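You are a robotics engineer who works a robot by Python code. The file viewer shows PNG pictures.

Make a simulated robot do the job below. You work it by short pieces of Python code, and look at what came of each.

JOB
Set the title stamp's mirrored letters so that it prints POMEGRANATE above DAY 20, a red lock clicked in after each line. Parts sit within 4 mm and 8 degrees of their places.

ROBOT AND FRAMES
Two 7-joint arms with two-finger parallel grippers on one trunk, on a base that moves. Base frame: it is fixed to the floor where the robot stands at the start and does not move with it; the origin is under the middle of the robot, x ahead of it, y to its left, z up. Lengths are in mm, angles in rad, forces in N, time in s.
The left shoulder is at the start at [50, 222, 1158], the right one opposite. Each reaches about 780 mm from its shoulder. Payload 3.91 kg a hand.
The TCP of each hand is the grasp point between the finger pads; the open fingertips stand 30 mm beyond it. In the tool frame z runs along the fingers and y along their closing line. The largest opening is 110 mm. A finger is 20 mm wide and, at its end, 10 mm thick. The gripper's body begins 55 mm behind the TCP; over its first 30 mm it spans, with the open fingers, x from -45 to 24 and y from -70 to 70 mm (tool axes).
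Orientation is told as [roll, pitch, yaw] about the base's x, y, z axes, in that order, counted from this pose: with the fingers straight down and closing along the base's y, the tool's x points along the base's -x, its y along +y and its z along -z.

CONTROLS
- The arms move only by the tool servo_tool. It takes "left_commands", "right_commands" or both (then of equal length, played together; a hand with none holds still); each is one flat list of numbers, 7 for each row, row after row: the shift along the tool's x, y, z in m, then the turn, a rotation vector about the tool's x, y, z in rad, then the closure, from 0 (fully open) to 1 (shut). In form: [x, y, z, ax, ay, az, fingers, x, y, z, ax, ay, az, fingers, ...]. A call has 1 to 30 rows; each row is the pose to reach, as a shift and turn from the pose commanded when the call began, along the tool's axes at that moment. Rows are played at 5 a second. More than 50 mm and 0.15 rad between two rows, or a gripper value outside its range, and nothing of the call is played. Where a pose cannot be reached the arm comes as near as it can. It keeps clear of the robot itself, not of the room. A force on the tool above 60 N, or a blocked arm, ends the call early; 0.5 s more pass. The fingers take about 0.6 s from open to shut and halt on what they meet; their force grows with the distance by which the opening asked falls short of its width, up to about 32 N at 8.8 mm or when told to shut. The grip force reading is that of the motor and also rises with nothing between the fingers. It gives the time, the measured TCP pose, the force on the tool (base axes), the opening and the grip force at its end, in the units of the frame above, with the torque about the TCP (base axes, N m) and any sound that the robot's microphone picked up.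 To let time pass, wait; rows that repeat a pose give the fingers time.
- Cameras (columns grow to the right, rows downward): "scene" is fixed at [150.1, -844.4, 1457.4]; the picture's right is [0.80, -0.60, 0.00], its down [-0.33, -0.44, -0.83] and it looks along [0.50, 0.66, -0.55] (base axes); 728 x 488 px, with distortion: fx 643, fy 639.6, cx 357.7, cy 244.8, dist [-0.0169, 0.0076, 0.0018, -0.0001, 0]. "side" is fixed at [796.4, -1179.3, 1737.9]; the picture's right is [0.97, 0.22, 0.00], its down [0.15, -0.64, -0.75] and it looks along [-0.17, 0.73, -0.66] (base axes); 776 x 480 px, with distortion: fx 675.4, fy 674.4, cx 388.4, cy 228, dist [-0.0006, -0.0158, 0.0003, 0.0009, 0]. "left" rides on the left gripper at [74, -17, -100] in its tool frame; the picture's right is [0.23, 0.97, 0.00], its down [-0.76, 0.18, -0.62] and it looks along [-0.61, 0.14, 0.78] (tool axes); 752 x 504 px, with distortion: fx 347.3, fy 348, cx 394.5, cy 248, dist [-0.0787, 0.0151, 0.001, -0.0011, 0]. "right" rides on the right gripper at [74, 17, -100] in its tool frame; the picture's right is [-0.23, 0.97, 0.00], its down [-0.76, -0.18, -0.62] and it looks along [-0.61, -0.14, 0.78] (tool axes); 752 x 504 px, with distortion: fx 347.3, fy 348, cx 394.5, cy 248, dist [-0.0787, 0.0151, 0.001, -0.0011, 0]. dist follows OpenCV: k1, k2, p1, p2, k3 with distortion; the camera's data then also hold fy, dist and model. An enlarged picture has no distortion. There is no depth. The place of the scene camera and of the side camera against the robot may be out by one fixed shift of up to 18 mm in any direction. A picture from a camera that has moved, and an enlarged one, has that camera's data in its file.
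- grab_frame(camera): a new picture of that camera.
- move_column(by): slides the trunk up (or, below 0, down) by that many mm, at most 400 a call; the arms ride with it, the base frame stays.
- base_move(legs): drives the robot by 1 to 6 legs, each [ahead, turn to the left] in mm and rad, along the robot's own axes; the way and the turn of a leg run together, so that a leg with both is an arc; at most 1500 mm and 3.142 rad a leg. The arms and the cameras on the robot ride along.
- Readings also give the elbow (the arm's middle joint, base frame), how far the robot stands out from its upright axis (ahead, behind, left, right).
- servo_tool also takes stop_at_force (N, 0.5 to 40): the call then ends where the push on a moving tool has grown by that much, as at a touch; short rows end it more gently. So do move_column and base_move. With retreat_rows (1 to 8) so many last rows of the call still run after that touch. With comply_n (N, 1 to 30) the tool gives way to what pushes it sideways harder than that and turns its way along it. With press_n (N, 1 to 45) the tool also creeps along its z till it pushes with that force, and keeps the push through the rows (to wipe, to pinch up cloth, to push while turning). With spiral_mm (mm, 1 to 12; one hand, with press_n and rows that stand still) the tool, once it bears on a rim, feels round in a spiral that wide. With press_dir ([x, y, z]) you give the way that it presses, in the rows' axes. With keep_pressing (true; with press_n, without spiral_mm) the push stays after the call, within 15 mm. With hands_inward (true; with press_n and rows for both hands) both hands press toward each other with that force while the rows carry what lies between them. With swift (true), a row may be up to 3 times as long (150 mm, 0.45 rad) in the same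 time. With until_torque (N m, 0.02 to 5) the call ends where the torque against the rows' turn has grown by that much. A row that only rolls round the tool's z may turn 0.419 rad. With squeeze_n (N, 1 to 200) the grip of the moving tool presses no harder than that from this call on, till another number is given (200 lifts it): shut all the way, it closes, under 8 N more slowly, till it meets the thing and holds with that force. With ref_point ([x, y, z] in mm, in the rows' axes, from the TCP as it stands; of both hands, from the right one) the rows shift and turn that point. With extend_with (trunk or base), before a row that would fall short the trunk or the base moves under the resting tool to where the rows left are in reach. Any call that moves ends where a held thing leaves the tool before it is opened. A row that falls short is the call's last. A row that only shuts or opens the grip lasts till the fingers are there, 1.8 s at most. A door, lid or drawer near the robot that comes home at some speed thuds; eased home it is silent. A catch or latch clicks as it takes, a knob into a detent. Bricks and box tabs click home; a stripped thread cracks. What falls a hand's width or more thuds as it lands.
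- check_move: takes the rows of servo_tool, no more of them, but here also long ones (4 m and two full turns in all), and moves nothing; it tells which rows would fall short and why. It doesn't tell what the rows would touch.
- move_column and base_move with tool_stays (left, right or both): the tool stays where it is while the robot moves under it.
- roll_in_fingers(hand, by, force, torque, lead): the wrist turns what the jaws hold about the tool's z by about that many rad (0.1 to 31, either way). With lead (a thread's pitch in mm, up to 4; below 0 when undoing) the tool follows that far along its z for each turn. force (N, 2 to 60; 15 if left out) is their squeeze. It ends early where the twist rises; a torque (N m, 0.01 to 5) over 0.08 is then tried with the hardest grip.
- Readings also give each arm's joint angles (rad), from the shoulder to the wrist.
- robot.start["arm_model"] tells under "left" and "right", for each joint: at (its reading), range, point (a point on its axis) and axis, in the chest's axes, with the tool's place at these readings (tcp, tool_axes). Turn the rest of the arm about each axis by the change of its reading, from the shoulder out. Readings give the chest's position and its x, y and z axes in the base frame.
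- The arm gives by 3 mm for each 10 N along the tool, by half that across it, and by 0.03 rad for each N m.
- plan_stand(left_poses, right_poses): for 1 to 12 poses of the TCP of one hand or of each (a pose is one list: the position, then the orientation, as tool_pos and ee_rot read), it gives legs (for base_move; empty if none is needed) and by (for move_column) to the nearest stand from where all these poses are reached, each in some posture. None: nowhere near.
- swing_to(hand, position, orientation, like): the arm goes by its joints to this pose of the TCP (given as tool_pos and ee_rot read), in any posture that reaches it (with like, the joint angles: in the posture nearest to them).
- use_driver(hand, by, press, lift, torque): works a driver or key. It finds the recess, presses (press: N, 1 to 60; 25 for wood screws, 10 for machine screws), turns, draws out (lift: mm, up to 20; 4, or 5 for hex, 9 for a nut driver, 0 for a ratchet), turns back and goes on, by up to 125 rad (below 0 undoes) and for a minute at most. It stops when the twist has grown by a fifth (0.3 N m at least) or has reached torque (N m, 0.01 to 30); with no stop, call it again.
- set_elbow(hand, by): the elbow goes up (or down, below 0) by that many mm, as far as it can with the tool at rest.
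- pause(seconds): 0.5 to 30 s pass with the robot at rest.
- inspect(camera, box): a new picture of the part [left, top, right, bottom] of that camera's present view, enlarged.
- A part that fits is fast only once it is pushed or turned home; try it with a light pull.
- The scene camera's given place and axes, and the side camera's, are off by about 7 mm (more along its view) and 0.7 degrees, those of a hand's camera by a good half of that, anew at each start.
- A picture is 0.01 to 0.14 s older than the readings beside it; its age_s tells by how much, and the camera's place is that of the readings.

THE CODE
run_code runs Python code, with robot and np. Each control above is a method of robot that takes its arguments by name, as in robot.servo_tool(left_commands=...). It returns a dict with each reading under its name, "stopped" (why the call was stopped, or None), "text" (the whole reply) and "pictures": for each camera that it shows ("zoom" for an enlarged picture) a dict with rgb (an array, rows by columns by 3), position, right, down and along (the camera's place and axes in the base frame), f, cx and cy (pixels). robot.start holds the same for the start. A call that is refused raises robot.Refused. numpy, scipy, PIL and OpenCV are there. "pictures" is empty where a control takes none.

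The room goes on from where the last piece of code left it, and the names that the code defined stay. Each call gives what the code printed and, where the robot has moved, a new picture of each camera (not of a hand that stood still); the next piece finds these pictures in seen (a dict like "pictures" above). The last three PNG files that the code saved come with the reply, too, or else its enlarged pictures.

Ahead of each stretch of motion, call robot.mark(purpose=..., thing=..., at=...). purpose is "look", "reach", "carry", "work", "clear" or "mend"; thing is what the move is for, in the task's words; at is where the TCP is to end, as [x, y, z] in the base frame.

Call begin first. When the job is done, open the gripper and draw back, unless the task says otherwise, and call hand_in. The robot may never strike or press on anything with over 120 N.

Request:
begin()

```text
The code runs in /workdir/runs/start0.
clock: 0.0
left_tool_pos: [488.4, 114.9, 1105.4]
left_ee_rot: [0.0, 0.001, -0.001]
left_wrist_force: [0.6, -0.4, -0.6]
left_torque: [0.01, -0.03, -0.01]
left_finger_gap: 110.0
left_finger_force: 0.0
left_joint angles: [1.918, 0.461, -1.637, 1.414, -1.278, 1.707, -2.178]
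left_elbow: [309.5, 335.0, 1250.3]
right_tool_pos: [280.2, -194.3, 1155.0]
right_ee_rot: [0.003, -0.001, 0.0]
right_wrist_force: [-0.6, -0.4, 0.3]
right_torque: [0.02, 0.0, 0.01]
right_finger_gap: 109.9
right_finger_force: 0.1
right_joint angles: [-0.136, 2.395, 0.689, 2.215, -0.661, 1.391, -2.225]
right_elbow: [95.1, -412.4, 1380.9]
trunk travel left (down, up): [-400.0, 82.0]
robot x, y, heading: [2.5, -1.2, -0.004]
stands out: [535.0, 293.0, 401.0, 487.0]
chest position: [0.1, -0.6, 1157.8]
chest axes: [[1.0, 0.0, 0.0], [0.0, 1.0, 0.0], [0.0, 0.0, 1.0]]
at 0 s; pictures: scene, right, left, side
```

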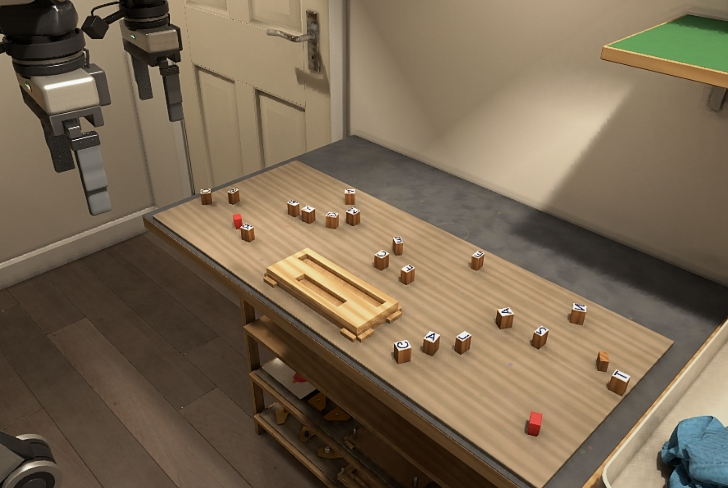

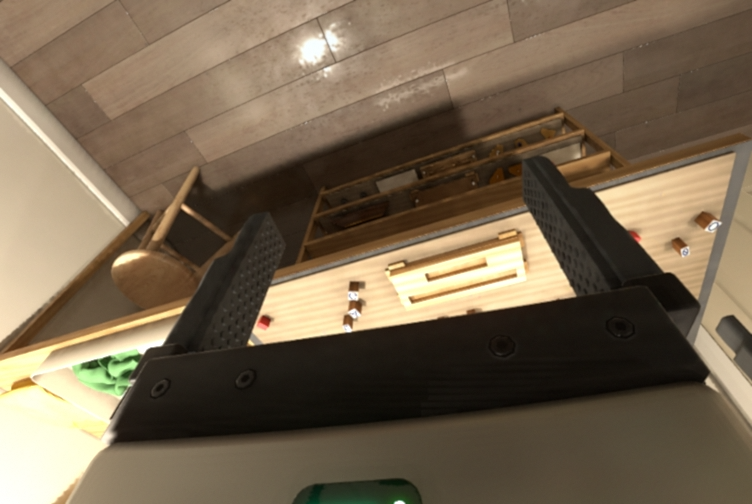

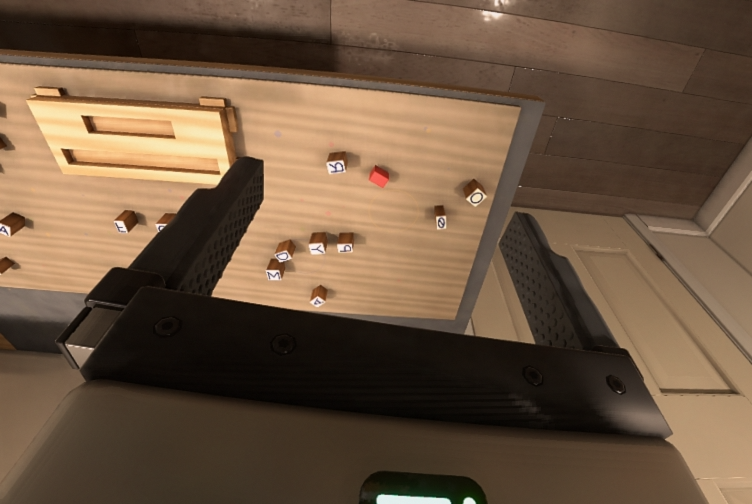

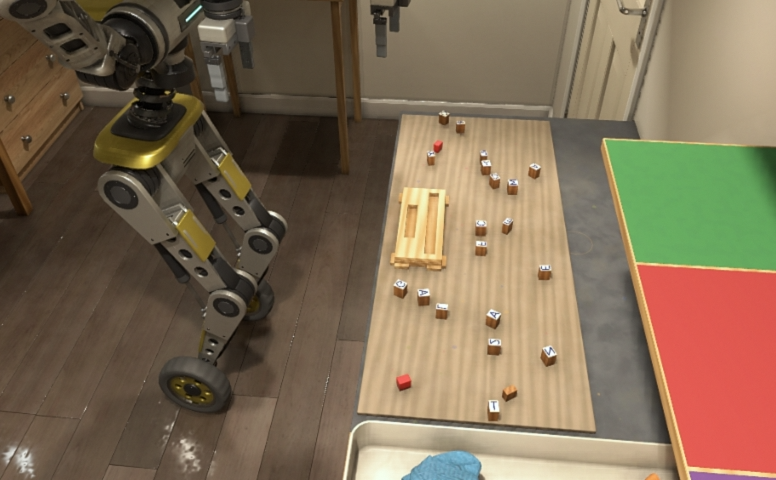

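```python
import numpy as np, cv2
from PIL import Image
print(robot.start.keys())
for k,v in robot.start['pictures'].items():
    print(k,{a:b for a,b in v.items() if a!='rgb'})
print(robot.start['arm_model'])
r=robot.inspect(camera='scene',box=[180,170,400,300])
print(r['text'])
print({a:b for a,b in r['pictures']['zoom'].items() if a!='rgb'}, r['pictures']['zoom']['rgb'].shape)
r=robot.inspect(camera='scene',box=[250,225,430,360])
r=robot.inspect(camera='scene',box=[370,230,650,445])
```

```text
dict_keys(['stopped', 'text', 'clock', 'left_tool_pos', 'left_ee_rot', 'left_wrist_force', 'left_torque', 'left_finger_gap', 'left_finger_force', 'left_joint angles', 'left_elbow', 'right_tool_pos', 'right_ee_rot', 'right_wrist_force', 'right_torque', 'right_finger_gap', 'right_finger_force', 'right_joint angles', 'right_elbow', 'trunk travel left (down, up)', 'robot x, y, heading', 'stands out', 'chest position', 'chest axes', 'pictures', 'arm_model'])
scene {'position': array([ 150.1, -844.4, 1457.4]), 'right': array([ 0.7962, -0.605 ,  0.    ]), 'down': array([-0.3334, -0.4388, -0.8345]), 'along': array([ 0.5048,  0.6644, -0.5511]), 'f': 643.0, 'cx': 357.7, 'cy': 244.8, 'fy': 639.6, 'dist': array([-0.0169,  0.0076,  0.0018, -0.0001,  0.    ]), 'model': 'radial', 'age_s': 0.047}
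right {'position': array([ 206.2, -177.7, 1256.3]), 'right': array([ 2.276e-01,  9.737e-01, -1.000e-04]), 'down': array([ 0.7616, -0.1779,  0.6231]), 'along': array([ 0.6067, -0.1419, -0.7822]), 'f': 347.3, 'cx': 394.5, 'cy': 248.0, 'fy': 348.0, 'dist': array([-0.0787,  0.0151,  0.001 , -0.0011,  0.    ]), 'model': 'radial', 'age_s': 0.03}
left {'position': array([ 414.4,   97.1, 1206.8]), 'right': array([-2.289e-01,  9.734e-01,  9.000e-04]), 'down': array([0.7622, 0.1786, 0.6222]), 'along': array([ 0.6054,  0.1431, -0.7829]), 'f': 347.3, 'cx': 394.5, 'cy': 248.0, 'fy': 348.0, 'dist': array([-0.0787,  0.0151,  0.001 , -0.0011,  0.    ]), 'model': 'radial', 'age_s': 0.048}
side {'position': array([  796.4, -1179.3,  1737.9]), 'right': array([0.9746, 0.2241, 0.    ]), 'down': array([ 0.1477, -0.6424, -0.752 ]), 'along': array([-0.1685,  0.7329, -0.6592]), 'f': 675.4, 'cx': 388.4, 'cy': 228.0, 'fy': 674.4, 'dist': array([-0.0006, -0.0158,  0.0003,  0.0009,  0.    ]), 'model': 'radial', 'age_s': 0.04}
{'left': {'at': [1.91724, 0.46129, -1.63642, 1.41407, -1.27758, 1.70658, -2.17835], 'range': [[-1.15192, 2.96706], [-0.40143, 2.56563], [-2.56563, 2.56563], [0.03491, 2.51327], [-2.86234, 2.86234], [-2.00713, 2.00713], [-3.00197, 3.00197]], 'point': [[50.0, 157.8, 0.0], [50.0, 222.2, 0.0], [125.2, 262.0, 27.2], [309.5, 336.8, 92.3], [376.9, 273.5, 110.5], [487.7, 114.2, 137.0], [487.8, 114.2, 82.0]], 'axis': [[0.0, -1.0, 0.0], [-0.3396, 0.0, 0.9406], [-0.8422, -0.4451, -0.3041], [0.3114, 0.0587, -0.9485], [-0.5661, 0.8131, -0.1355], [0.8207, 0.5714, 0.0001], [-0.0001, 0.0, 1.0]], 'slides': [False, False, False, False, False, False, False], 'tcp': [487.8, 114.2, -53.0], 'tool_axes': [[-1.0, -0.0006, -0.0001], [-0.0006, 1.0, 0.0], [0.0001, 0.0, -1.0]]}, 'right': {'at': [-0.13596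, 2.39494, 0.6901, 2.21447, -0.66165, 1.39155, -2.22477], 'range': [[-1.15192, 2.96706], [-0.40143, 2.56563], [-2.56563, 2.56563], [0.03491, 2.51327], [-2.86234, 2.86234], [-2.00713, 2.00713], [-3.00197, 3.00197]], 'point': [[50.0, -157.8, 0.0], [50.0, -222.2, 0.0], [58.9, -282.9, 64.9], [96.1, -415.0, 222.9], [162.7, -348.3, 222.1], [279.8, -195.2, 187.3], [279.8, -195.2, 132.3]], 'axis': [[0.0, -1.0, 0.0], [-0.9908, 0.0, 0.1355], [0.0995, -0.6792, 0.7272], [-0.5597, 0.566, 0.6053], [0.5983, 0.7814, -0.1774], [-0.7939, 0.608, 0.0007], [-0.0001, 0.0011, -1.0]], 'slides': [False, False, False, False, False, False, False], 'tcp': [279.8, -195.0, -2.7], 'tool_axes': [[-1.0, -0.0005, 0.0001], [-0.0005, 1.0, 0.0011], [-0.0001, 0.0011, -1.0]]}}
3.30 times; it has an f, cx and cy of its own
{'position': array([ 150.1, -844.4, 1457.4]), 'right': array([ 0.7962, -0.605 ,  0.    ]), 'down': array([-0.3334, -0.4388, -0.8345]), 'along': array([ 0.5048,  0.6644, -0.5511]), 'f': 2124.4, 'cx': 588.0, 'cy': 275.6, 'age_s': 0.047} (485, 728, 3)
at 0 s; pictures: 002_zoom.png, 003_zoom.png, 004_zoom.png
```

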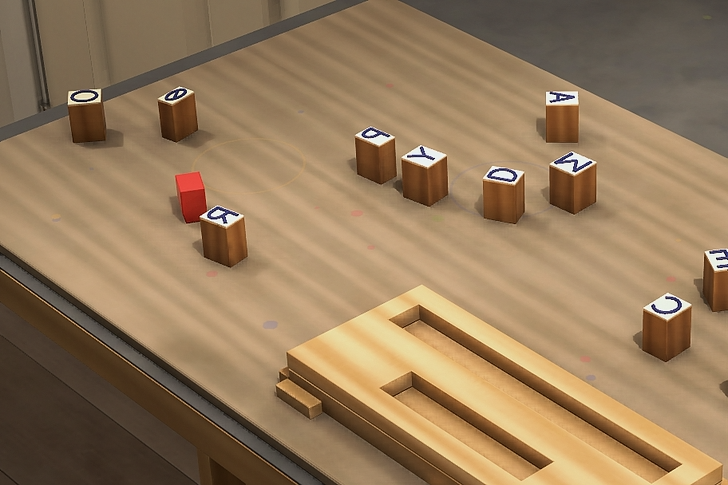

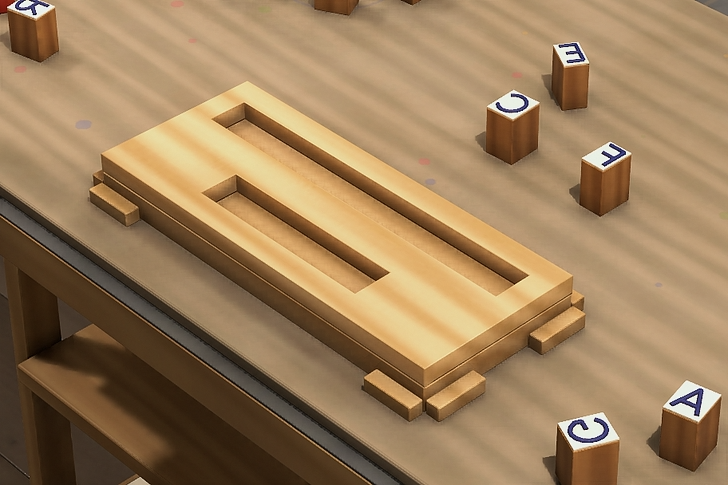

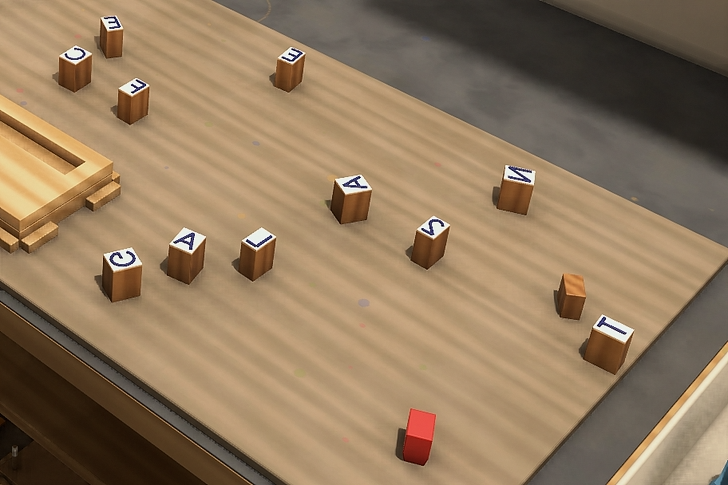

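```python
def savep(name,rgb): Image.fromarray(np.asarray(rgb).astype(np.uint8)).save(name)
Z={}
def insp(cam,box,key=None):
    r=robot.inspect(camera=cam,box=[int(b) for b in box]); p=r['pictures']['zoom']
    if key: Z[key]=p
    return p
insp('side',[350,175,500,275],'side_frame')
insp('left',[15,60,255,220],'left_frame')
insp('right',[370,210,550,330],'right_frame')
```

```text
at 0 s; pictures: 005_zoom.png, 006_zoom.png, 007_zoom.png
```

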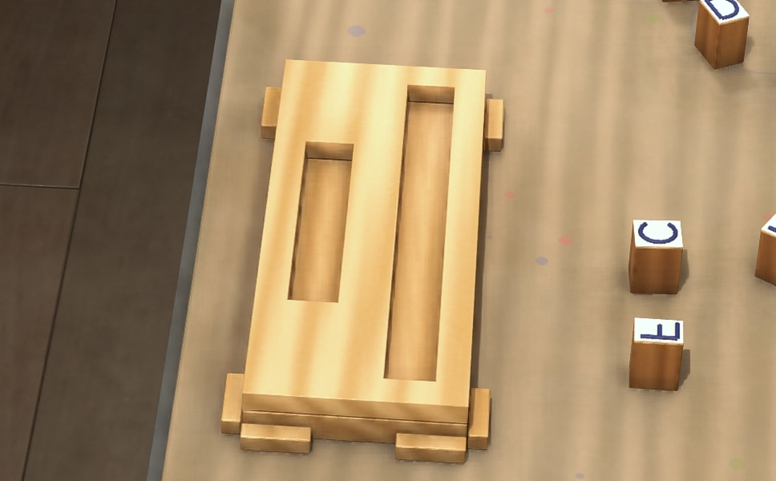

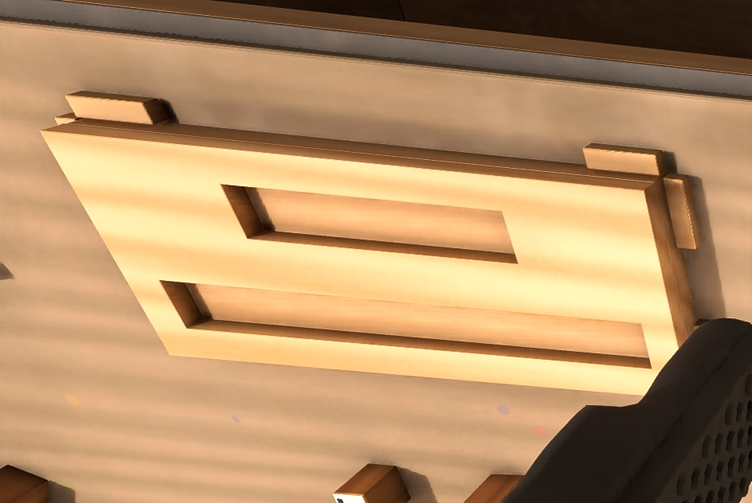

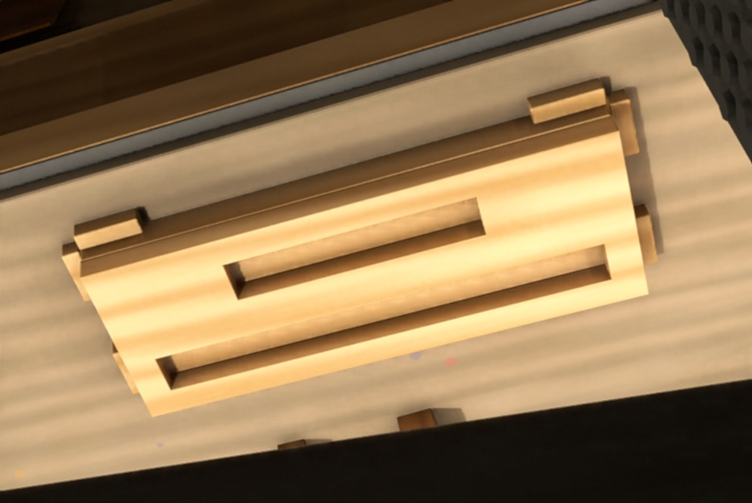

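```python
from scipy.optimize import least_squares
from scipy.spatial.transform import Rotation as Rot
def camR(p):
    R=np.array([p['right'],p['down'],p['along']],float)
    u,s,vt=np.linalg.svd(R); return u@vt
def camK(p):
    return np.array([[p['f'],0,p['cx']],[0,p.get('fy',p['f']),p['cy']],[0,0,1.]]), np.array(p.get('dist',np.zeros(5)),float)
def proj(p,X):
    X=np.atleast_2d(np.asarray(X,float)); K,d=camK(p)
    c=(X-p['position'])@camR(p).T
    x=c[:,0]/c[:,2]; y=c[:,1]/c[:,2]; r2=x*x+y*y
    k=1+d[0]*r2+d[1]*r2*r2+d[4]*r2**3
    xd=x*k+2*d[2]*x*y+d[3]*(r2+2*x*x); yd=y*k+d[2]*(r2+2*y*y)+2*d[3]*x*y
    return np.stack([K[0,0]*xd+K[0,2],K[1,1]*yd+K[1,2]],1)
def ray(p,uv):
    K,d=camK(p); uv=np.atleast_2d(np.asarray(uv,float))
    n=cv2.undistortPointsIter(uv.reshape(-1,1,2),K,d,None,None,(cv2.TERM_CRITERIA_COUNT|cv2.TERM_CRITERIA_EPS,50,1e-10)).reshape(-1,2)
    v=np.c_[n,np.ones(len(n))]@camR(p); return v/np.linalg.norm(v,axis=1,keepdims=True)
def onz(p,uv,z):
    v=ray(p,uv); t=(z-p['position'][2])/v[:,2]; return p['position']+v*t[:,None]
def tri(obs):
    A=np.zeros((3,3)); b=np.zeros(3)
    for p,uv in obs:
        v=ray(p,uv)[0]; M=np.eye(3)-np.outer(v,v); A+=M; b+=M@p['position']
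    X=np.linalg.solve(A,b)
    return X,[float(np.round(np.linalg.norm((np.eye(3)-np.outer(ray(p,uv)[0],ray(p,uv)[0]))@(X-p['position'])),1)) for p,uv in obs]
insp('scene',[250,225,430,360],'scene_frame')
np.set_printoptions(precision=2,suppress=True,linewidth=150)
pts={
'TLfar':dict(scene=(247,82),side=(486,70),right=(648,293)),
'TLnear':dict(scene=(101,155),side=(286,60),left=(645,190),right=(619,130)),
'TRnear':dict(scene=(424,371),side=(243,393),left=(41,130),right=(81,277)),
'TRfar':dict(scene=(574,276),side=(469,406),left=(170,355),right=(153,415)),
'LongLfar':dict(scene=(245,102),side=(455,87),left=(651,368),right=(611,278)),
'LongLnear':dict(scene=(211,119),side=(408,85),left=(640,323),right=(604,245)),
'LongRnear':dict(scene=(497,296),side=(385,378),left=(160,280),right=(156,359)),
'LongRfar':dict(scene=(530,275),side=(436,380),left=(186,328),right=(171,389)),
'ShLfar':dict(scene=(237,175),side=(354,144),left=(518,263),right=(485,234)),
'ShLnear':dict(scene=(201,193),side=(305,142),left=(503,210),right=(477,198)),
'ShRnear':dict(scene=(355,293),side=(288,299),left=(220,184),right=(223,265)),
'ShRfar':dict(scene=(390,272),side=(338,302),left=(247,238),right=(238,299)),
}
for k,o in pts.items():
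    print(k,*tri([(Z[c+'_frame'],uv) for c,uv in o.items()]), '| hands', tri([(Z[c+'_frame'],uv) for c,uv in o.items() if c in('left','right')])[0] if 'left' in o else '', '| fixed', tri([(Z[c+'_frame'],uv) for c,uv in o.items() if c in('scene','side')])[0])
```

```text
TLfar [652.43 -45.26 837.82] [8.0, 12.7, 7.5] | hands  | fixed [657.03 -23.67 825.07]
TLnear [563.15 -57.17 838.43] [7.5, 12.3, 0.7, 6.8] | hands [566.58 -61.54 829.97] | fixed [566.75 -34.63 824.48]
TRnear [ 590.67 -269.11  837.74] [6.9, 11.1, 0.2, 6.5] | hands [ 594.59 -276.72  830.11] | fixed [ 594.77 -253.26  824.85]
TRfar [ 679.76 -258.06  837.53] [6.4, 12.2, 0.8, 6.7] | hands [ 684.35 -265.44  829.76] | fixed [ 685.52 -242.9   826.31]
LongLfar [640.15 -60.81 838.37] [6.8, 13.1, 1.7, 6.8] | hands [644.07 -65.32 829.96] | fixed [645.5  -39.63 825.96]
LongLnear [619.65 -63.56 838.77] [7.4, 12.6, 1.4, 6.6] | hands [623.43 -67.99 830.9 ] | fixed [624.44 -41.65 825.33]
LongRnear [ 644.3  -249.3   837.91] [6.4, 11.8, 0.8, 6.7] | hands [ 648.48 -256.55  830.18] | fixed [ 649.51 -233.62  826.15]
LongRfar [ 664.48 -246.71  838.06] [6.4, 12.2, 0.8, 6.9] | hands [ 669.16 -254.17  829.86] | fixed [ 670.02 -231.17  826.75]
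ShLfar [ 604.23 -108.68  838.35] [6.8, 12.3, 0.9, 6.9] | hands [ 608.22 -113.95  829.68] | fixed [608.72 -88.78 825.74]
ShLnear [ 583.51 -110.89  838.54] [6.9, 11.3, 0.8, 6.4] | hands [ 587.07 -115.82  830.78] | fixed [587.27 -91.37 825.71]
ShRnear [ 596.81 -212.01  838.65] [6.7, 11.5, 0.2, 6.8] | hands [ 600.7  -218.86  830.57] | fixed [ 601.18 -194.72  825.95]
ShRfar [ 617.22 -209.31  838.42] [6.4, 11.6, 0.5, 6.9] | hands [ 621.4  -216.2   830.12] | fixed [ 621.98 -192.32  826.24]
at 0 s; pictures: 008_zoom.png
```

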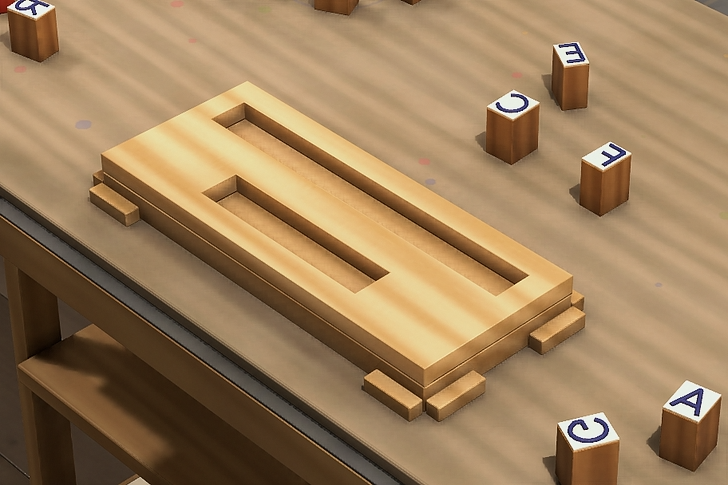

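```python
side_px=dict(O=(444,115),Z0=(461,124),K1=(438,144),R=(431,155),P=(483,153),Y=(486,165),D=(495,177),M=(513,183),A1=(535,167),C=(481,224),E1=(507,222),F=(481,244),E2=(544,268),G=(400,285),A2=(423,292),L=(442,307),A3=(493,314),N2=(494,342),N=(548,350),SP=(510,390),T=(493,404),K2=(404,380))
scene_px=dict(O=(206,192),Z0=(233,191),K1=(237,217),R=(247,227),P=(293,203),Y=(308,209),D=(332,215),M=(353,211),A1=(350,191),C=(381,254),E1=(398,239),F=(408,268),E2=(478,254),G=(402,345),A2=(431,336),L=(463,335),A3=(505,311),N2=(541,330),N=(579,307),SP=(603,355),T=(620,376),K2=(535,417))
left_px=dict(O=(477,198),Z0=(441,223),K1=(379,178),R=(336,167),P=(346,247),Y=(317,249),D=(283,257),M=(274,273),A1=(318,301))
S0=robot.start['pictures']
BZ={}
for n in side_px:
    for cam,px in (('side',side_px),('scene',scene_px),('left',left_px)):
        if n not in px: continue
        u,v=px[n]; H,W=S0[cam]['rgb'].shape[:2]
        w,h=W/12,H/12
        BZ[(n,cam)]=insp(cam,[u-w,v-h,u+w,v+h])
def sheet(ims,cols,labels=None):
    h,w=ims[0].shape[:2]; rows=(len(ims)+cols-1)//cols
    out=np.zeros((rows*h,cols*w,3),np.uint8)
    for i,im in enumerate(ims):
        im=np.ascontiguousarray(im).copy()
        if labels: cv2.putText(im,labels[i],(4,16),cv2.FONT_HERSHEY_SIMPLEX,0.55,(0,255,0),2)
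        out[i//cols*h:i//cols*h+h,i%cols*w:i%cols*w+w]=im
    return out
for cam in ('side','scene','left'):
    ims=[];lab=[]
    for n in side_px:
        if (n,cam) in BZ:
            im=BZ[(n,cam)]['rgb']; H,W=im.shape[:2]
            ims.append(im[H//2-90:H//2+130,W//2-100:W//2+100]);lab.append(n)
    savep(cam+'_sheet.png',sheet(ims,6,lab))
print(BZ[('O','side')]['f'],BZ[('O','scene')]['f'],BZ[('O','left')]['f'])
```

```text
4055.4 3815.2 2036.9
at 0 s; pictures: side_sheet.png, scene_sheet.png, left_sheet.png
```

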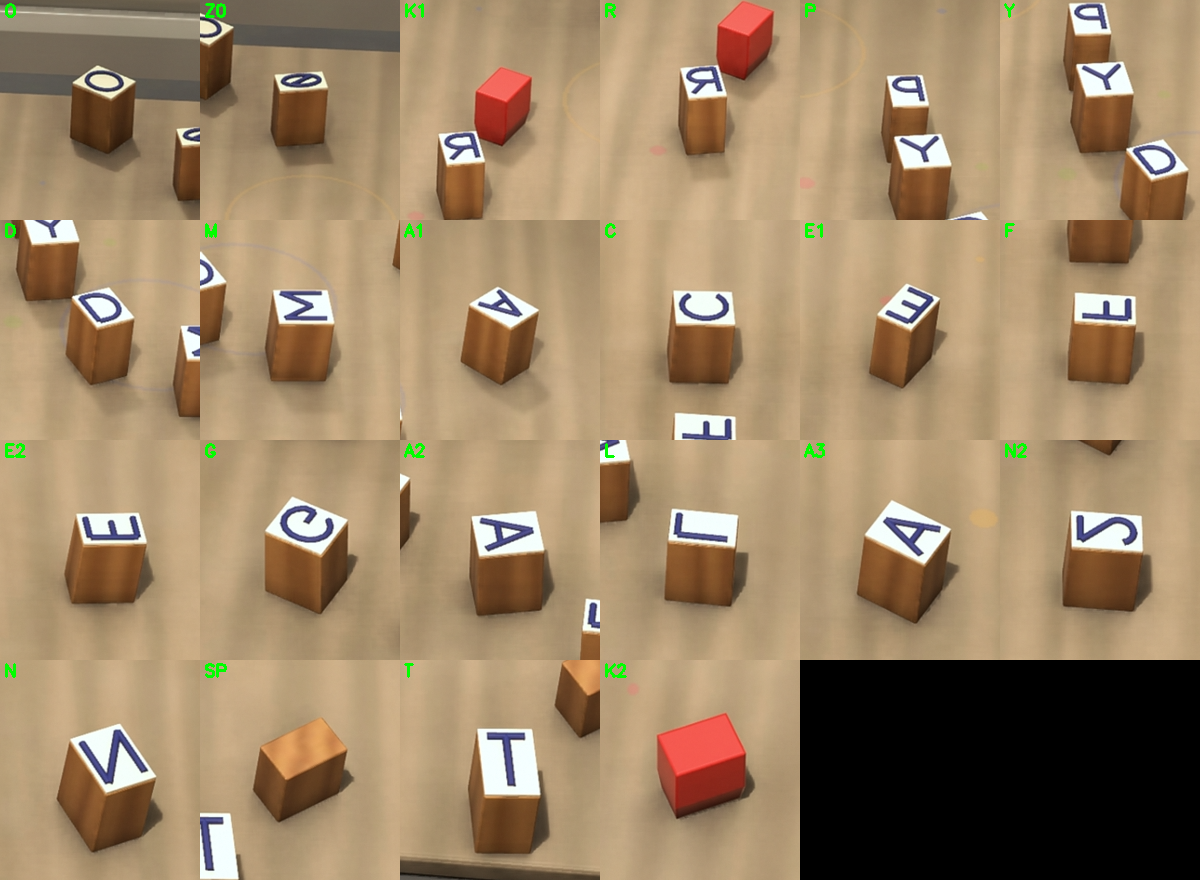

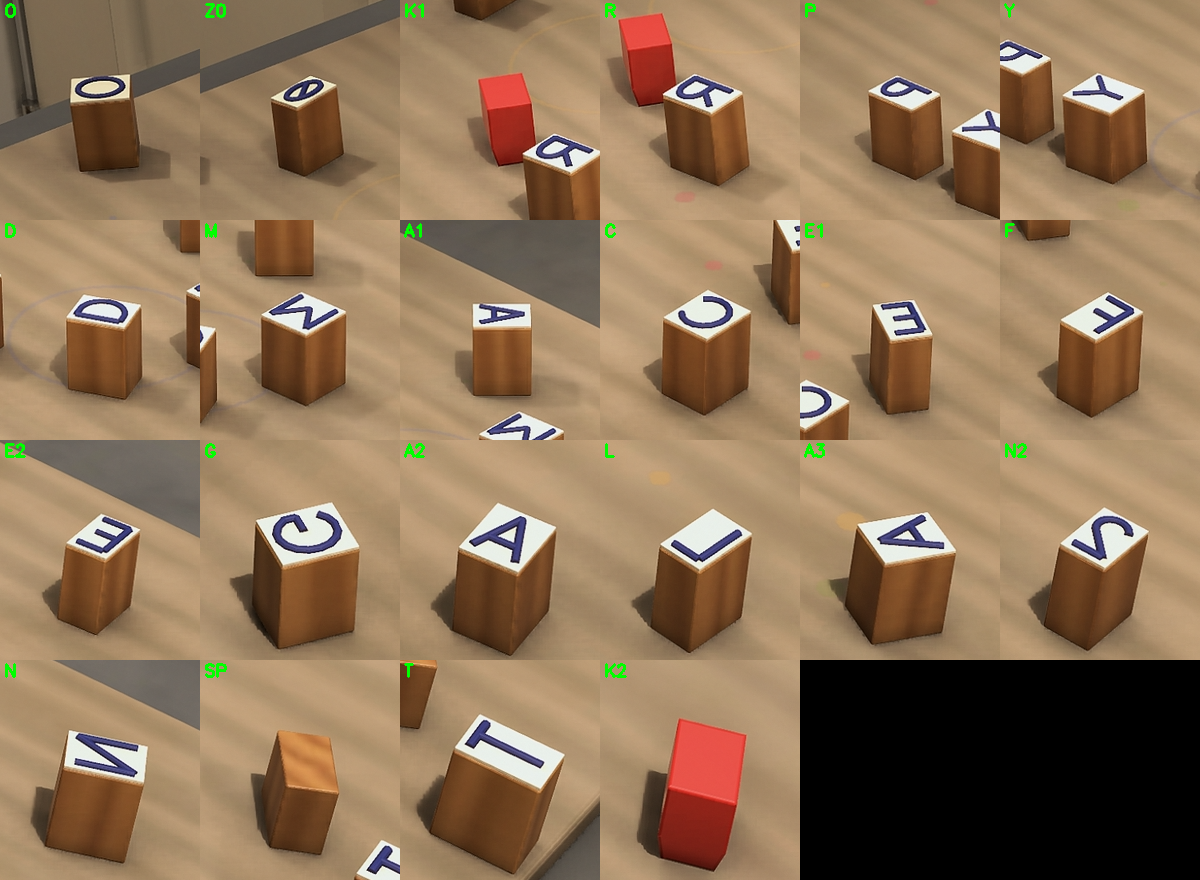

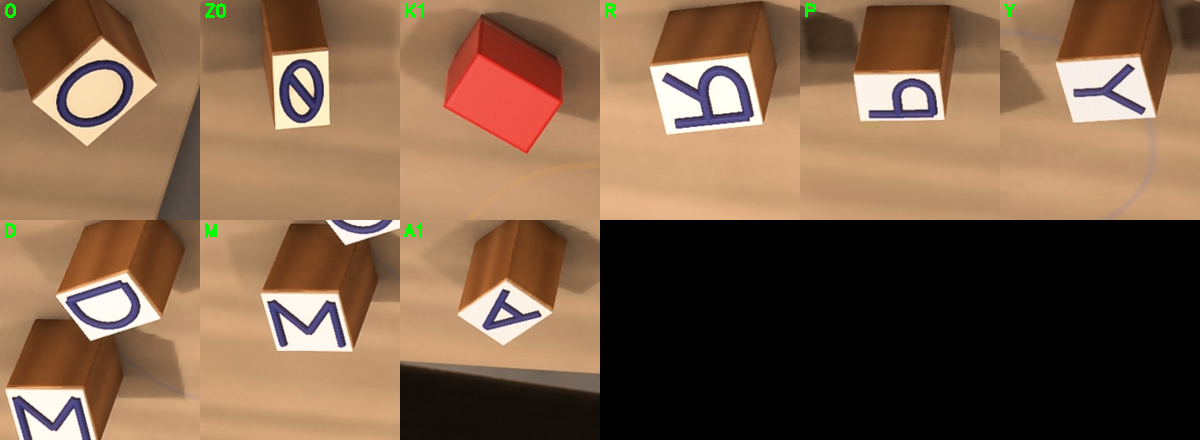

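```python
from scipy import ndimage as ndi
def samp(img,pts):
    pts=np.asarray(pts); 
    if img.ndim==2: return ndi.map_coordinates(img,[pts[...,1],pts[...,0]],order=1,mode='nearest')
    return np.stack([ndi.map_coordinates(img[...,c],[pts[...,1],pts[...,0]],order=1,mode='nearest') for c in range(img.shape[2])],-1)
def lineint(l1,l2):
    A=np.array([l1[1],-l2[1]]).T; t=np.linalg.solve(A,l2[0]-l1[0]); return l1[0]+t[0]*l1[1]
def fitline(P):
    P=np.asarray(P,np.float32); v=cv2.fitLine(P,cv2.DIST_HUBER,0.4,0.01,0.01).ravel(); return np.array(v[2:],float),np.array(v[:2],float)
def refine_quad(score,q,w=4,it=2,sign=True):
    q=np.array(q,float)
    for _ in range(it):
        c=q.mean(0); L=[]
        for i in range(4):
            a,b=q[i],q[(i+1)%4]; d=(b-a)/np.linalg.norm(b-a); n=np.array([d[1],-d[0]])
            if n@(a-c)<0: n=-n
            ts=np.linspace(.12,.88,24); ss=np.arange(-w,w+.01,.25)
            P=a+ts[:,None,None]*(b-a)+ss[None,:,None]*n
            V=samp(score,P); g=-ndi.gaussian_filter1d(V,2.5,axis=1,order=1,mode='nearest')
            if not sign: g=np.abs(g)
            j=g.argmax(1); L.append(fitline(P[np.arange(len(ts)),j]))
        q=np.array([lineint(L[i-1],L[i]) for i in range(4)]); w=max(2,w*0.6)
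    return q
def white_quad(p,center=None,thr=None):
    im=p['rgb'].astype(np.float32); H,W=im.shape[:2]
    if center is None: center=np.array([W/2,H/2])
    b=im[...,2]
    x0,y0=int(center[0]),int(center[1]); loc=b[max(0,y0-30):y0+30,max(0,x0-30):x0+30]
    top=np.percentile(loc,92)
    m=(b>top*(thr or 0.85))
    navy=(im[...,2]>im[...,0]+8)
    m2=ndi.binary_fill_holes(ndi.binary_closing(m|navy,iterations=2))
    m2=ndi.binary_opening(m2,iterations=3)
    lab,n=ndi.label(m2)
    best=None
    for i in range(1,n+1):
        mm=lab==i
        if mm.sum()<400: continue
        cy,cx=ndi.center_of_mass(mm); d=np.hypot(cx-center[0],cy-center[1])
        if best is None or d<best[0]: best=(d,mm)
    mm=best[1].astype(np.uint8)
    cs,_=cv2.findContours(mm,cv2.RETR_EXTERNAL,cv2.CHAIN_APPROX_NONE); h=cv2.convexHull(max(cs,key=len))
    hp=h.reshape(-1,2).astype(float)
    # max-area quad
    import itertools
    if len(hp)>22: hp=cv2.approxPolyDP(h,0.8,True).reshape(-1,2).astype(float)
    q=max(itertools.combinations(range(len(hp)),4),key=lambda I:cv2.contourArea(hp[list(I)].astype(np.float32)))
    q=hp[list(q)]
    q=q.mean(0)+(q-q.mean(0))*1.03
    sc=b.copy(); sc[ndi.binary_dilation(navy,iterations=2)&(mm>0)]=top
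    return refine_quad(sc,q)
Q={}
for (n,cam),p in BZ.items():
    if n in('K1','K2','SP'): continue
    try: Q[(n,cam)]=white_quad(p)
    except Exception as e: print(n,cam,e)
for cam in ('side','scene','left'):
    ims=[];lab=[]
    for n in side_px:
        if (n,cam) in Q:
            im=BZ[(n,cam)]['rgb'].copy(); H,W=im.shape[:2]
            cv2.polylines(im,[np.round(Q[(n,cam)]*16).astype(np.int32)],True,(255,0,0),1,cv2.LINE_AA,4)
            ims.append(im[H//2-90:H//2+130,W//2-100:W//2+100]);lab.append(n)
    savep(cam+'_sheet.png',sheet(ims,7,lab))
```

```text
at 0 s; pictures: side_sheet.png, scene_sheet.png, left_sheet.png
```

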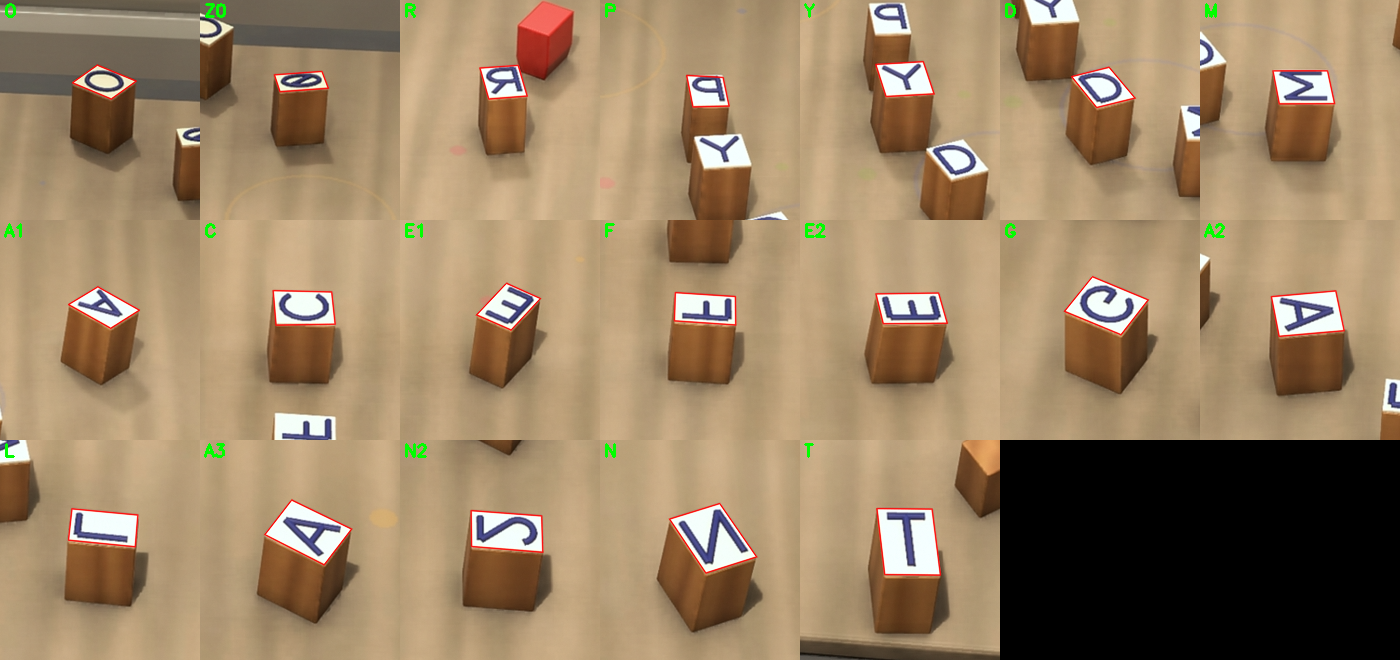

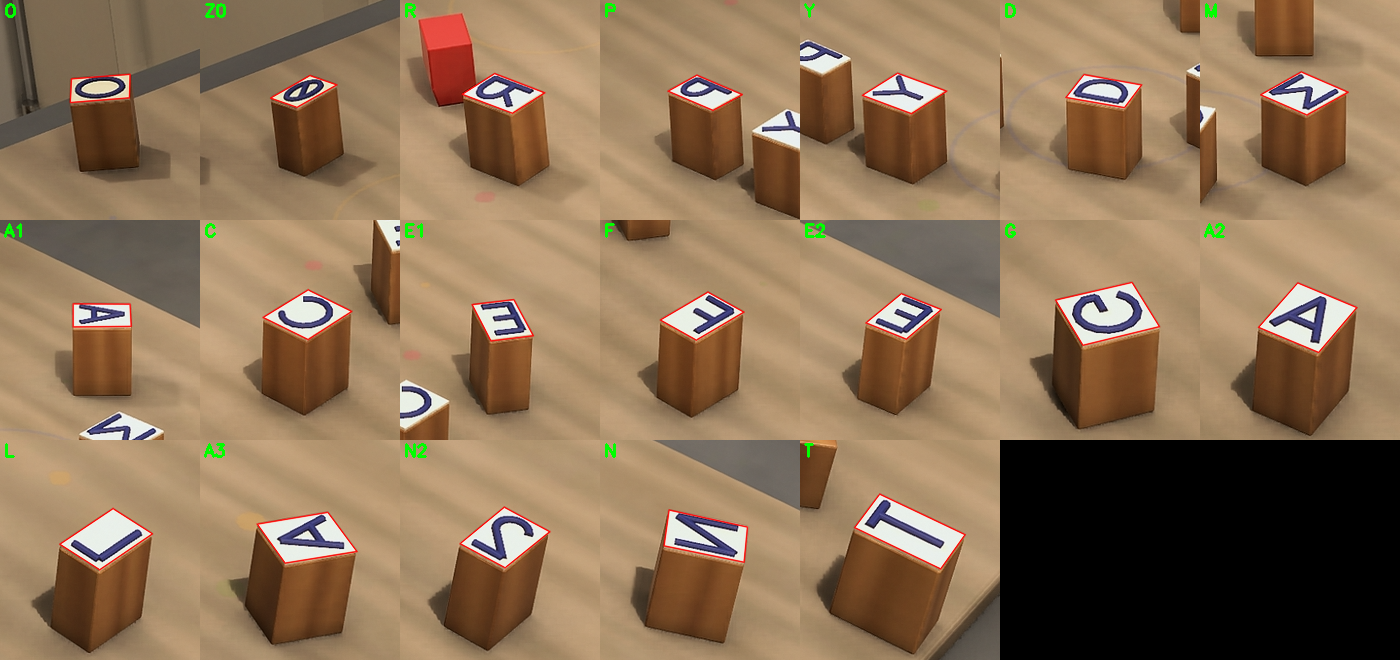

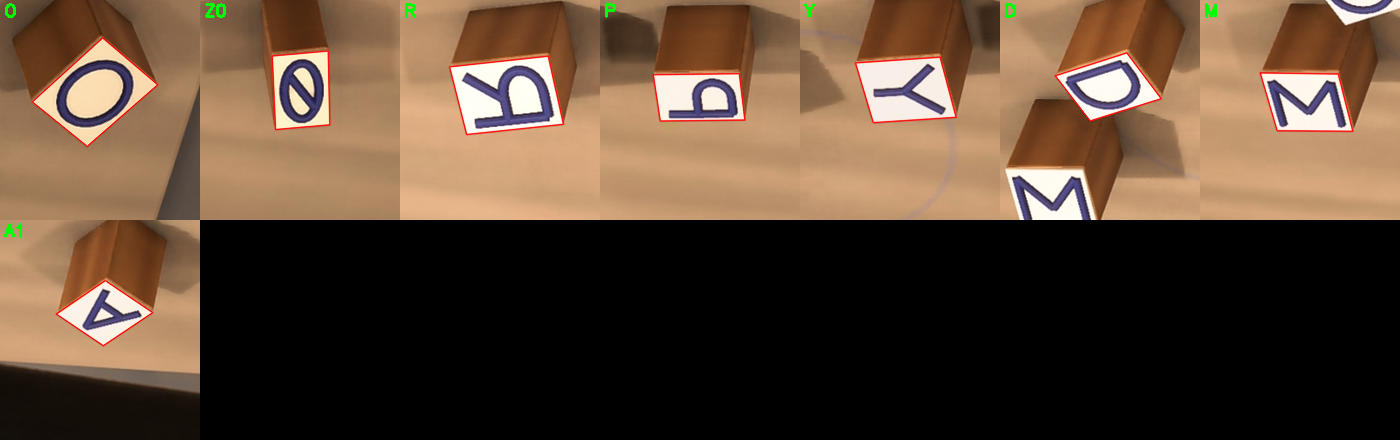

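```python
right_px=dict(G=(353,296),A2=(354,313),L=(347,328),O=(713,226),Z0=(685,251),K2=(263,325))
for n,(u,v) in right_px.items():
    H,W=504,752; w,h=W/12,H/12
    u0=min(u,W-w)
    p=insp('right',[u0-w,v-h,u0+w,v+h]); BZ[(n,'right')]=p
    if n!='K2':
        c=proj(p,S0['right']['position']+500*ray(S0['right'],(u,v)))[0]
        try: Q[(n,'right')]=white_quad(p,c,0.8)
        except Exception as e: print(n,e)
ims=[]
for n in right_px:
    p=BZ[(n,'right')]; im=p['rgb'].copy()
    if (n,'right') in Q: cv2.polylines(im,[np.round(Q[(n,'right')]*16).astype(np.int32)],True,(255,0,0),1,cv2.LINE_AA,4)
    c=proj(p,S0['right']['position']+500*ray(S0['right'],right_px[n]))[0].astype(int)
    ims.append(im[c[1]-120:c[1]+100,c[0]-110:c[0]+110])
savep('r.png',sheet(ims,6))
for n in side_px:
    o=[(BZ[(n,c)],Q[(n,c)].mean(0)) for c in('side','scene') if (n,c) in Q]
    if len(o)==2: print(n,*tri(o))
```

```text
O [604.76 277.75 828.34] [8.1, 8.1]
Z0 [651.16 245.52 828.31] [8.3, 8.3]
R [603.22  98.95 828.78] [7.2, 7.2]
P [722.39 126.34 828.6 ] [8.4, 8.4]
Y [732.57  87.91 828.7 ] [8.4, 8.4]
D [757.37  41.7  828.7 ] [8.3, 8.3]
M [798.34  28.64 828.56] [8.6, 8.6]
A1 [841.89  98.75 828.34] [9.3, 9.3]
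C [ 746.83 -124.07  829.09] [7.5, 7.5]
E1 [ 799.41 -105.39  828.9 ] [8.1, 8.1]
F [ 754.59 -184.71  829.25] [7.4, 7.4]
E2 [ 881.19 -225.92  829.23] [8.2, 8.2]
G [ 621.93 -327.24  829.53] [5.8, 5.8]
A2 [ 667.68 -338.95  829.68] [6.2, 6.2]
L [ 705.97 -365.78  829.79] [6.4, 6.4]
A3 [ 798.34 -364.25  829.74] [7.1, 7.1]
N2 [ 806.44 -426.86  830.  ] [7.0, 7.0]
N [ 898.43 -426.39  829.78] [7.6, 7.6]
T [ 818.75 -554.04  830.51] [6.8, 6.8]
at 0 s; pictures: r.png
```

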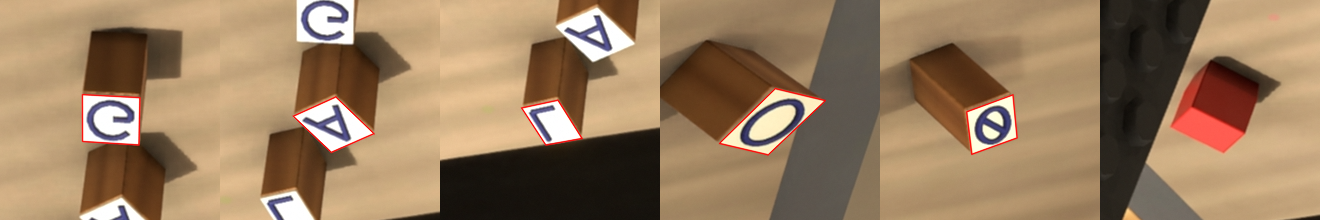

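```python
R0=np.diag([-1.,1,-1])
def toolR(rpy): return Rot.from_euler('xyz',rpy).as_matrix()@R0
def rpy_of(R): return Rot.from_matrix(R@R0.T).as_euler('xyz')
CAL={c:np.zeros(6) for c in('side','scene','left','right')}
def corr(p,c):
    # c: shift (camera axes, mm) and turn (camera axes, rad)
    R=camR(p); q=dict(p); q['position']=np.array(p['position'],float)+R.T@c[:3]
    R2=Rot.from_rotvec(c[3:]).as_matrix()@R
    q['right'],q['down'],q['along']=R2; return q
def rect(x,y,a,w,d,z):
    # a: direction of the depth axis (letter's up)
    u=np.array([np.cos(a),np.sin(a)]); v=np.array([-u[1],u[0]])
    c=np.array([x,y]); P=[c+u*d/2+v*w/2,c+u*d/2-v*w/2,c-u*d/2-v*w/2,c-u*d/2+v*w/2]
    return np.c_[np.array(P),np.full(4,z)]
letters=[n for n in side_px if n not in('K1','K2','SP')]
B={}
for n in letters:
    P=onz(BZ[(n,'side')],Q[(n,'side')],829)[:,:2]
    e=[P[(i+1)%4]-P[i] for i in range(4)]
    e0=(e[0]-e[2])/2; e1=(e[1]-e[3])/2
    if np.linalg.norm(e1)>np.linalg.norm(e0): e0,e1=e1,e0
    B[n]=np.array([*P.mean(0),np.arctan2(e0[1],e0[0]),np.linalg.norm(e1),np.linalg.norm(e0)])
def match(pp,q):
    pp0=pp-pp.mean(0); q0=q-q.mean(0)
    best=min([(np.sum((pp0-np.roll(qq-q.mean(0),k,0))**2),k,j) for j,qq in enumerate((q,q[::-1])) for k in range(4)])
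    return np.roll((q,q[::-1])[best[2]],best[1],0)
QM={}
for (n,c),q in Q.items():
    if (n,c)==('L','right'): continue
    QM[(n,c)]=match(proj(BZ[(n,c)],rect(*B[n],829)),q)
cams=['side','scene','left','right']; fk=list(pts)
F0=np.array([tri([(Z[c+'_frame'],uv) for c,uv in pts[k].items()])[0][:2] for k in fk])
def unpack(x):
    cal={c:x[6*i:6*i+6]*np.array([1,1,1,.01,.01,.01]) for i,c in enumerate(cams)}
    sh=x[24:27]; zt,zf=x[27:29]; b=x[29:29+5*len(letters)].reshape(-1,5); f=x[29+5*len(letters):].reshape(-1,2)
    return cal,sh,zt,zf,b,f
def res(x):
    cal,sh,zt,zf,b,f=unpack(x); r=[]
    for c in cams:
        if c in('side','scene'):
            d=cal[c][:3]-camR(S0[c])@sh
            r+=list(d/np.array([3.5,3.5,6]))+list(cal[c][3:]/0.007)
        else: r+=list(cal[c][:3]/np.array([2,2,3.2]))+list(cal[c][3:]/0.004)
    r+=list(sh/8)
    for (n,c),q in QM.items():
        r+=list((proj(corr(BZ[(n,c)],cal[c]),rect(*b[letters.index(n)],zt))-q).ravel()/1.0)
    for i,k in enumerate(fk):
        for c,uv in pts[k].items():
            r+=list((proj(corr(Z[c+'_frame'],cal[c]),[*f[i],zf])[0]-uv)/1.0)
    return np.array(r)
x0=np.r_[np.zeros(27),832,830,np.array([B[n] for n in letters]).ravel(),F0.ravel()]
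import time; t=time.time()
sol=least_squares(res,x0,max_nfev=12)
cal,sh,zt,zf,b,f=unpack(sol.x); print(time.time()-t,np.sqrt(np.mean(sol.fun**2)))
cov=np.linalg.inv(sol.jac.T@sol.jac); sd=np.sqrt(np.diag(cov))
for c in cams: print(c,cal[c][:3],np.degrees(cal[c][3:]))
print(sh,zt,zf,sd[27:34])
for n,v in zip(letters,b): print(n,v[:2],np.degrees(v[2]).round(1),v[3:])
for k,v in zip(fk,f): print(k,v)
```

```text
33.97420120239258 0.4090350043987274
side [-3.17  8.3  -0.87] [ 0.28  0.15 -0.42]
scene [ 6.24 13.93  0.72] [-0.77 -0.12  0.28]
left [-0.26  0.57 -1.39] [ 0.22 -0.16 -0.26]
right [ 0.66 -0.39  0.13] [-0.01 -0.21  0.01]
[-0.77 -7.54 -7.92] 835.1004606405519 831.7398967867662 [3.06 3.08 2.46 2.36 0.01 0.21 0.17]
O [604.06 248.14] -26.8 [17.35 19.74]
Z0 [649.79 216.59] -160.6 [12.17 19.75]
R [602.33  72.88] -70.4 [14.73 19.93]
P [719.81 100.23] -76.1 [13.8  19.91]
Y [729.86  62.49] -72.2 [18.04 19.96]
D [754.21  16.86] -56.3 [15.35 19.76]
M [794.54   4.21] -167.9 [19.43 19.83]
A1 [837.51  72.9 ] -35.9 [16.56 19.68]
C [ 743.64 -145.85] -169.2 [16.87 19.74]
E1 [ 795.51 -127.51] -114.0 [13.12 20.43]
F [ 751.25 -205.4 ] -173.3 [13.59 19.67]
E2 [ 876.23 -245.78] -166.5 [13.29 19.86]
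G [ 620.11 -345.68] 162.3 [16.75 19.72]
A2 [ 665.3  -357.05] -160.9 [16.3  19.75]
L [ 703.07 -383.35] -175.1 [12.46 19.67]
A3 [ 794.32 -381.74] 157.4 [16.42 19.71]
N2 [ 802.34 -443.27] -173.2 [12.79 19.72]
N [ 893.2  -442.85] 122.8 [15.8  19.71]
T [ 814.49 -568.29] -78.0 [14.24 19.68]
TLfar [655.1  -48.06]
TLnear [565.99 -59.39]
TRnear [ 593.42 -273.54]
TRfar [ 682.91 -262.29]
LongLfar [643.53 -63.04]
LongLnear [623.07 -65.75]
LongRnear [ 647.37 -253.51]
LongRfar [ 667.71 -250.84]
ShLfar [ 607.31 -111.48]
ShLnear [ 586.53 -113.68]
ShRnear [ 599.82 -215.97]
ShRfar [ 620.32 -213.19]
at 0 s; pictures: none, as the robot has not moved
```

```python
CAL={c:cal[c].copy() for c in cams}
B={n:v.copy() for n,v in zip(letters,b)}; ZT=zt; ZF=zf; FR={k:v.copy() for k,v in zip(fk,f)}
def cc(p,cam): return corr(p,CAL[cam])
def ortho(p,c,a,z,size=(32,32),s=6):
    # view from above, picture up = direction a
    u=np.array([np.cos(a),np.sin(a)]); r=np.array([u[1],-u[0]])
    W,H=int(size[0]*s),int(size[1]*s)
    X,Y=np.meshgrid((np.arange(W)-W/2)/s,(H/2-np.arange(H))/s)
    P=np.asarray(c)[:2]+X[...,None]*r+Y[...,None]*u
    uv=proj(p,np.c_[P.reshape(-1,2),np.full(W*H,z)]).reshape(H,W,2).astype(np.float32)
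    return cv2.remap(p['rgb'],uv[...,0],uv[...,1],cv2.INTER_CUBIC)
ims=[ortho(cc(BZ[(n,'side')],'side'),B[n][:2],B[n][2],ZT+.3) for n in letters]
savep('o.png',sheet(ims,7,[f'{n} {np.degrees(B[n][2]):.0f}' for n in letters]))
ims=[]
for n in ('K1','K2','SP'):
    for c in ('side','scene','left','right'):
        if (n,c) in BZ:
            im=BZ[(n,c)]['rgb']; H,W=im.shape[:2]
            ims.append(cv2.resize(im[H//2-100:H//2+100,W//2-80:W//2+80],None,fx=2,fy=2,interpolation=cv2.INTER_CUBIC))
savep('k.png',sheet(ims,4))
print({c:BZ[('K1',c)]['rgb'].shape for c in ('side','scene','left')})
```

```text
{'side': (481, 776, 3), 'scene': (485, 728, 3), 'left': (503, 752, 3)}
at 0 s; pictures: o.png, k.png
```

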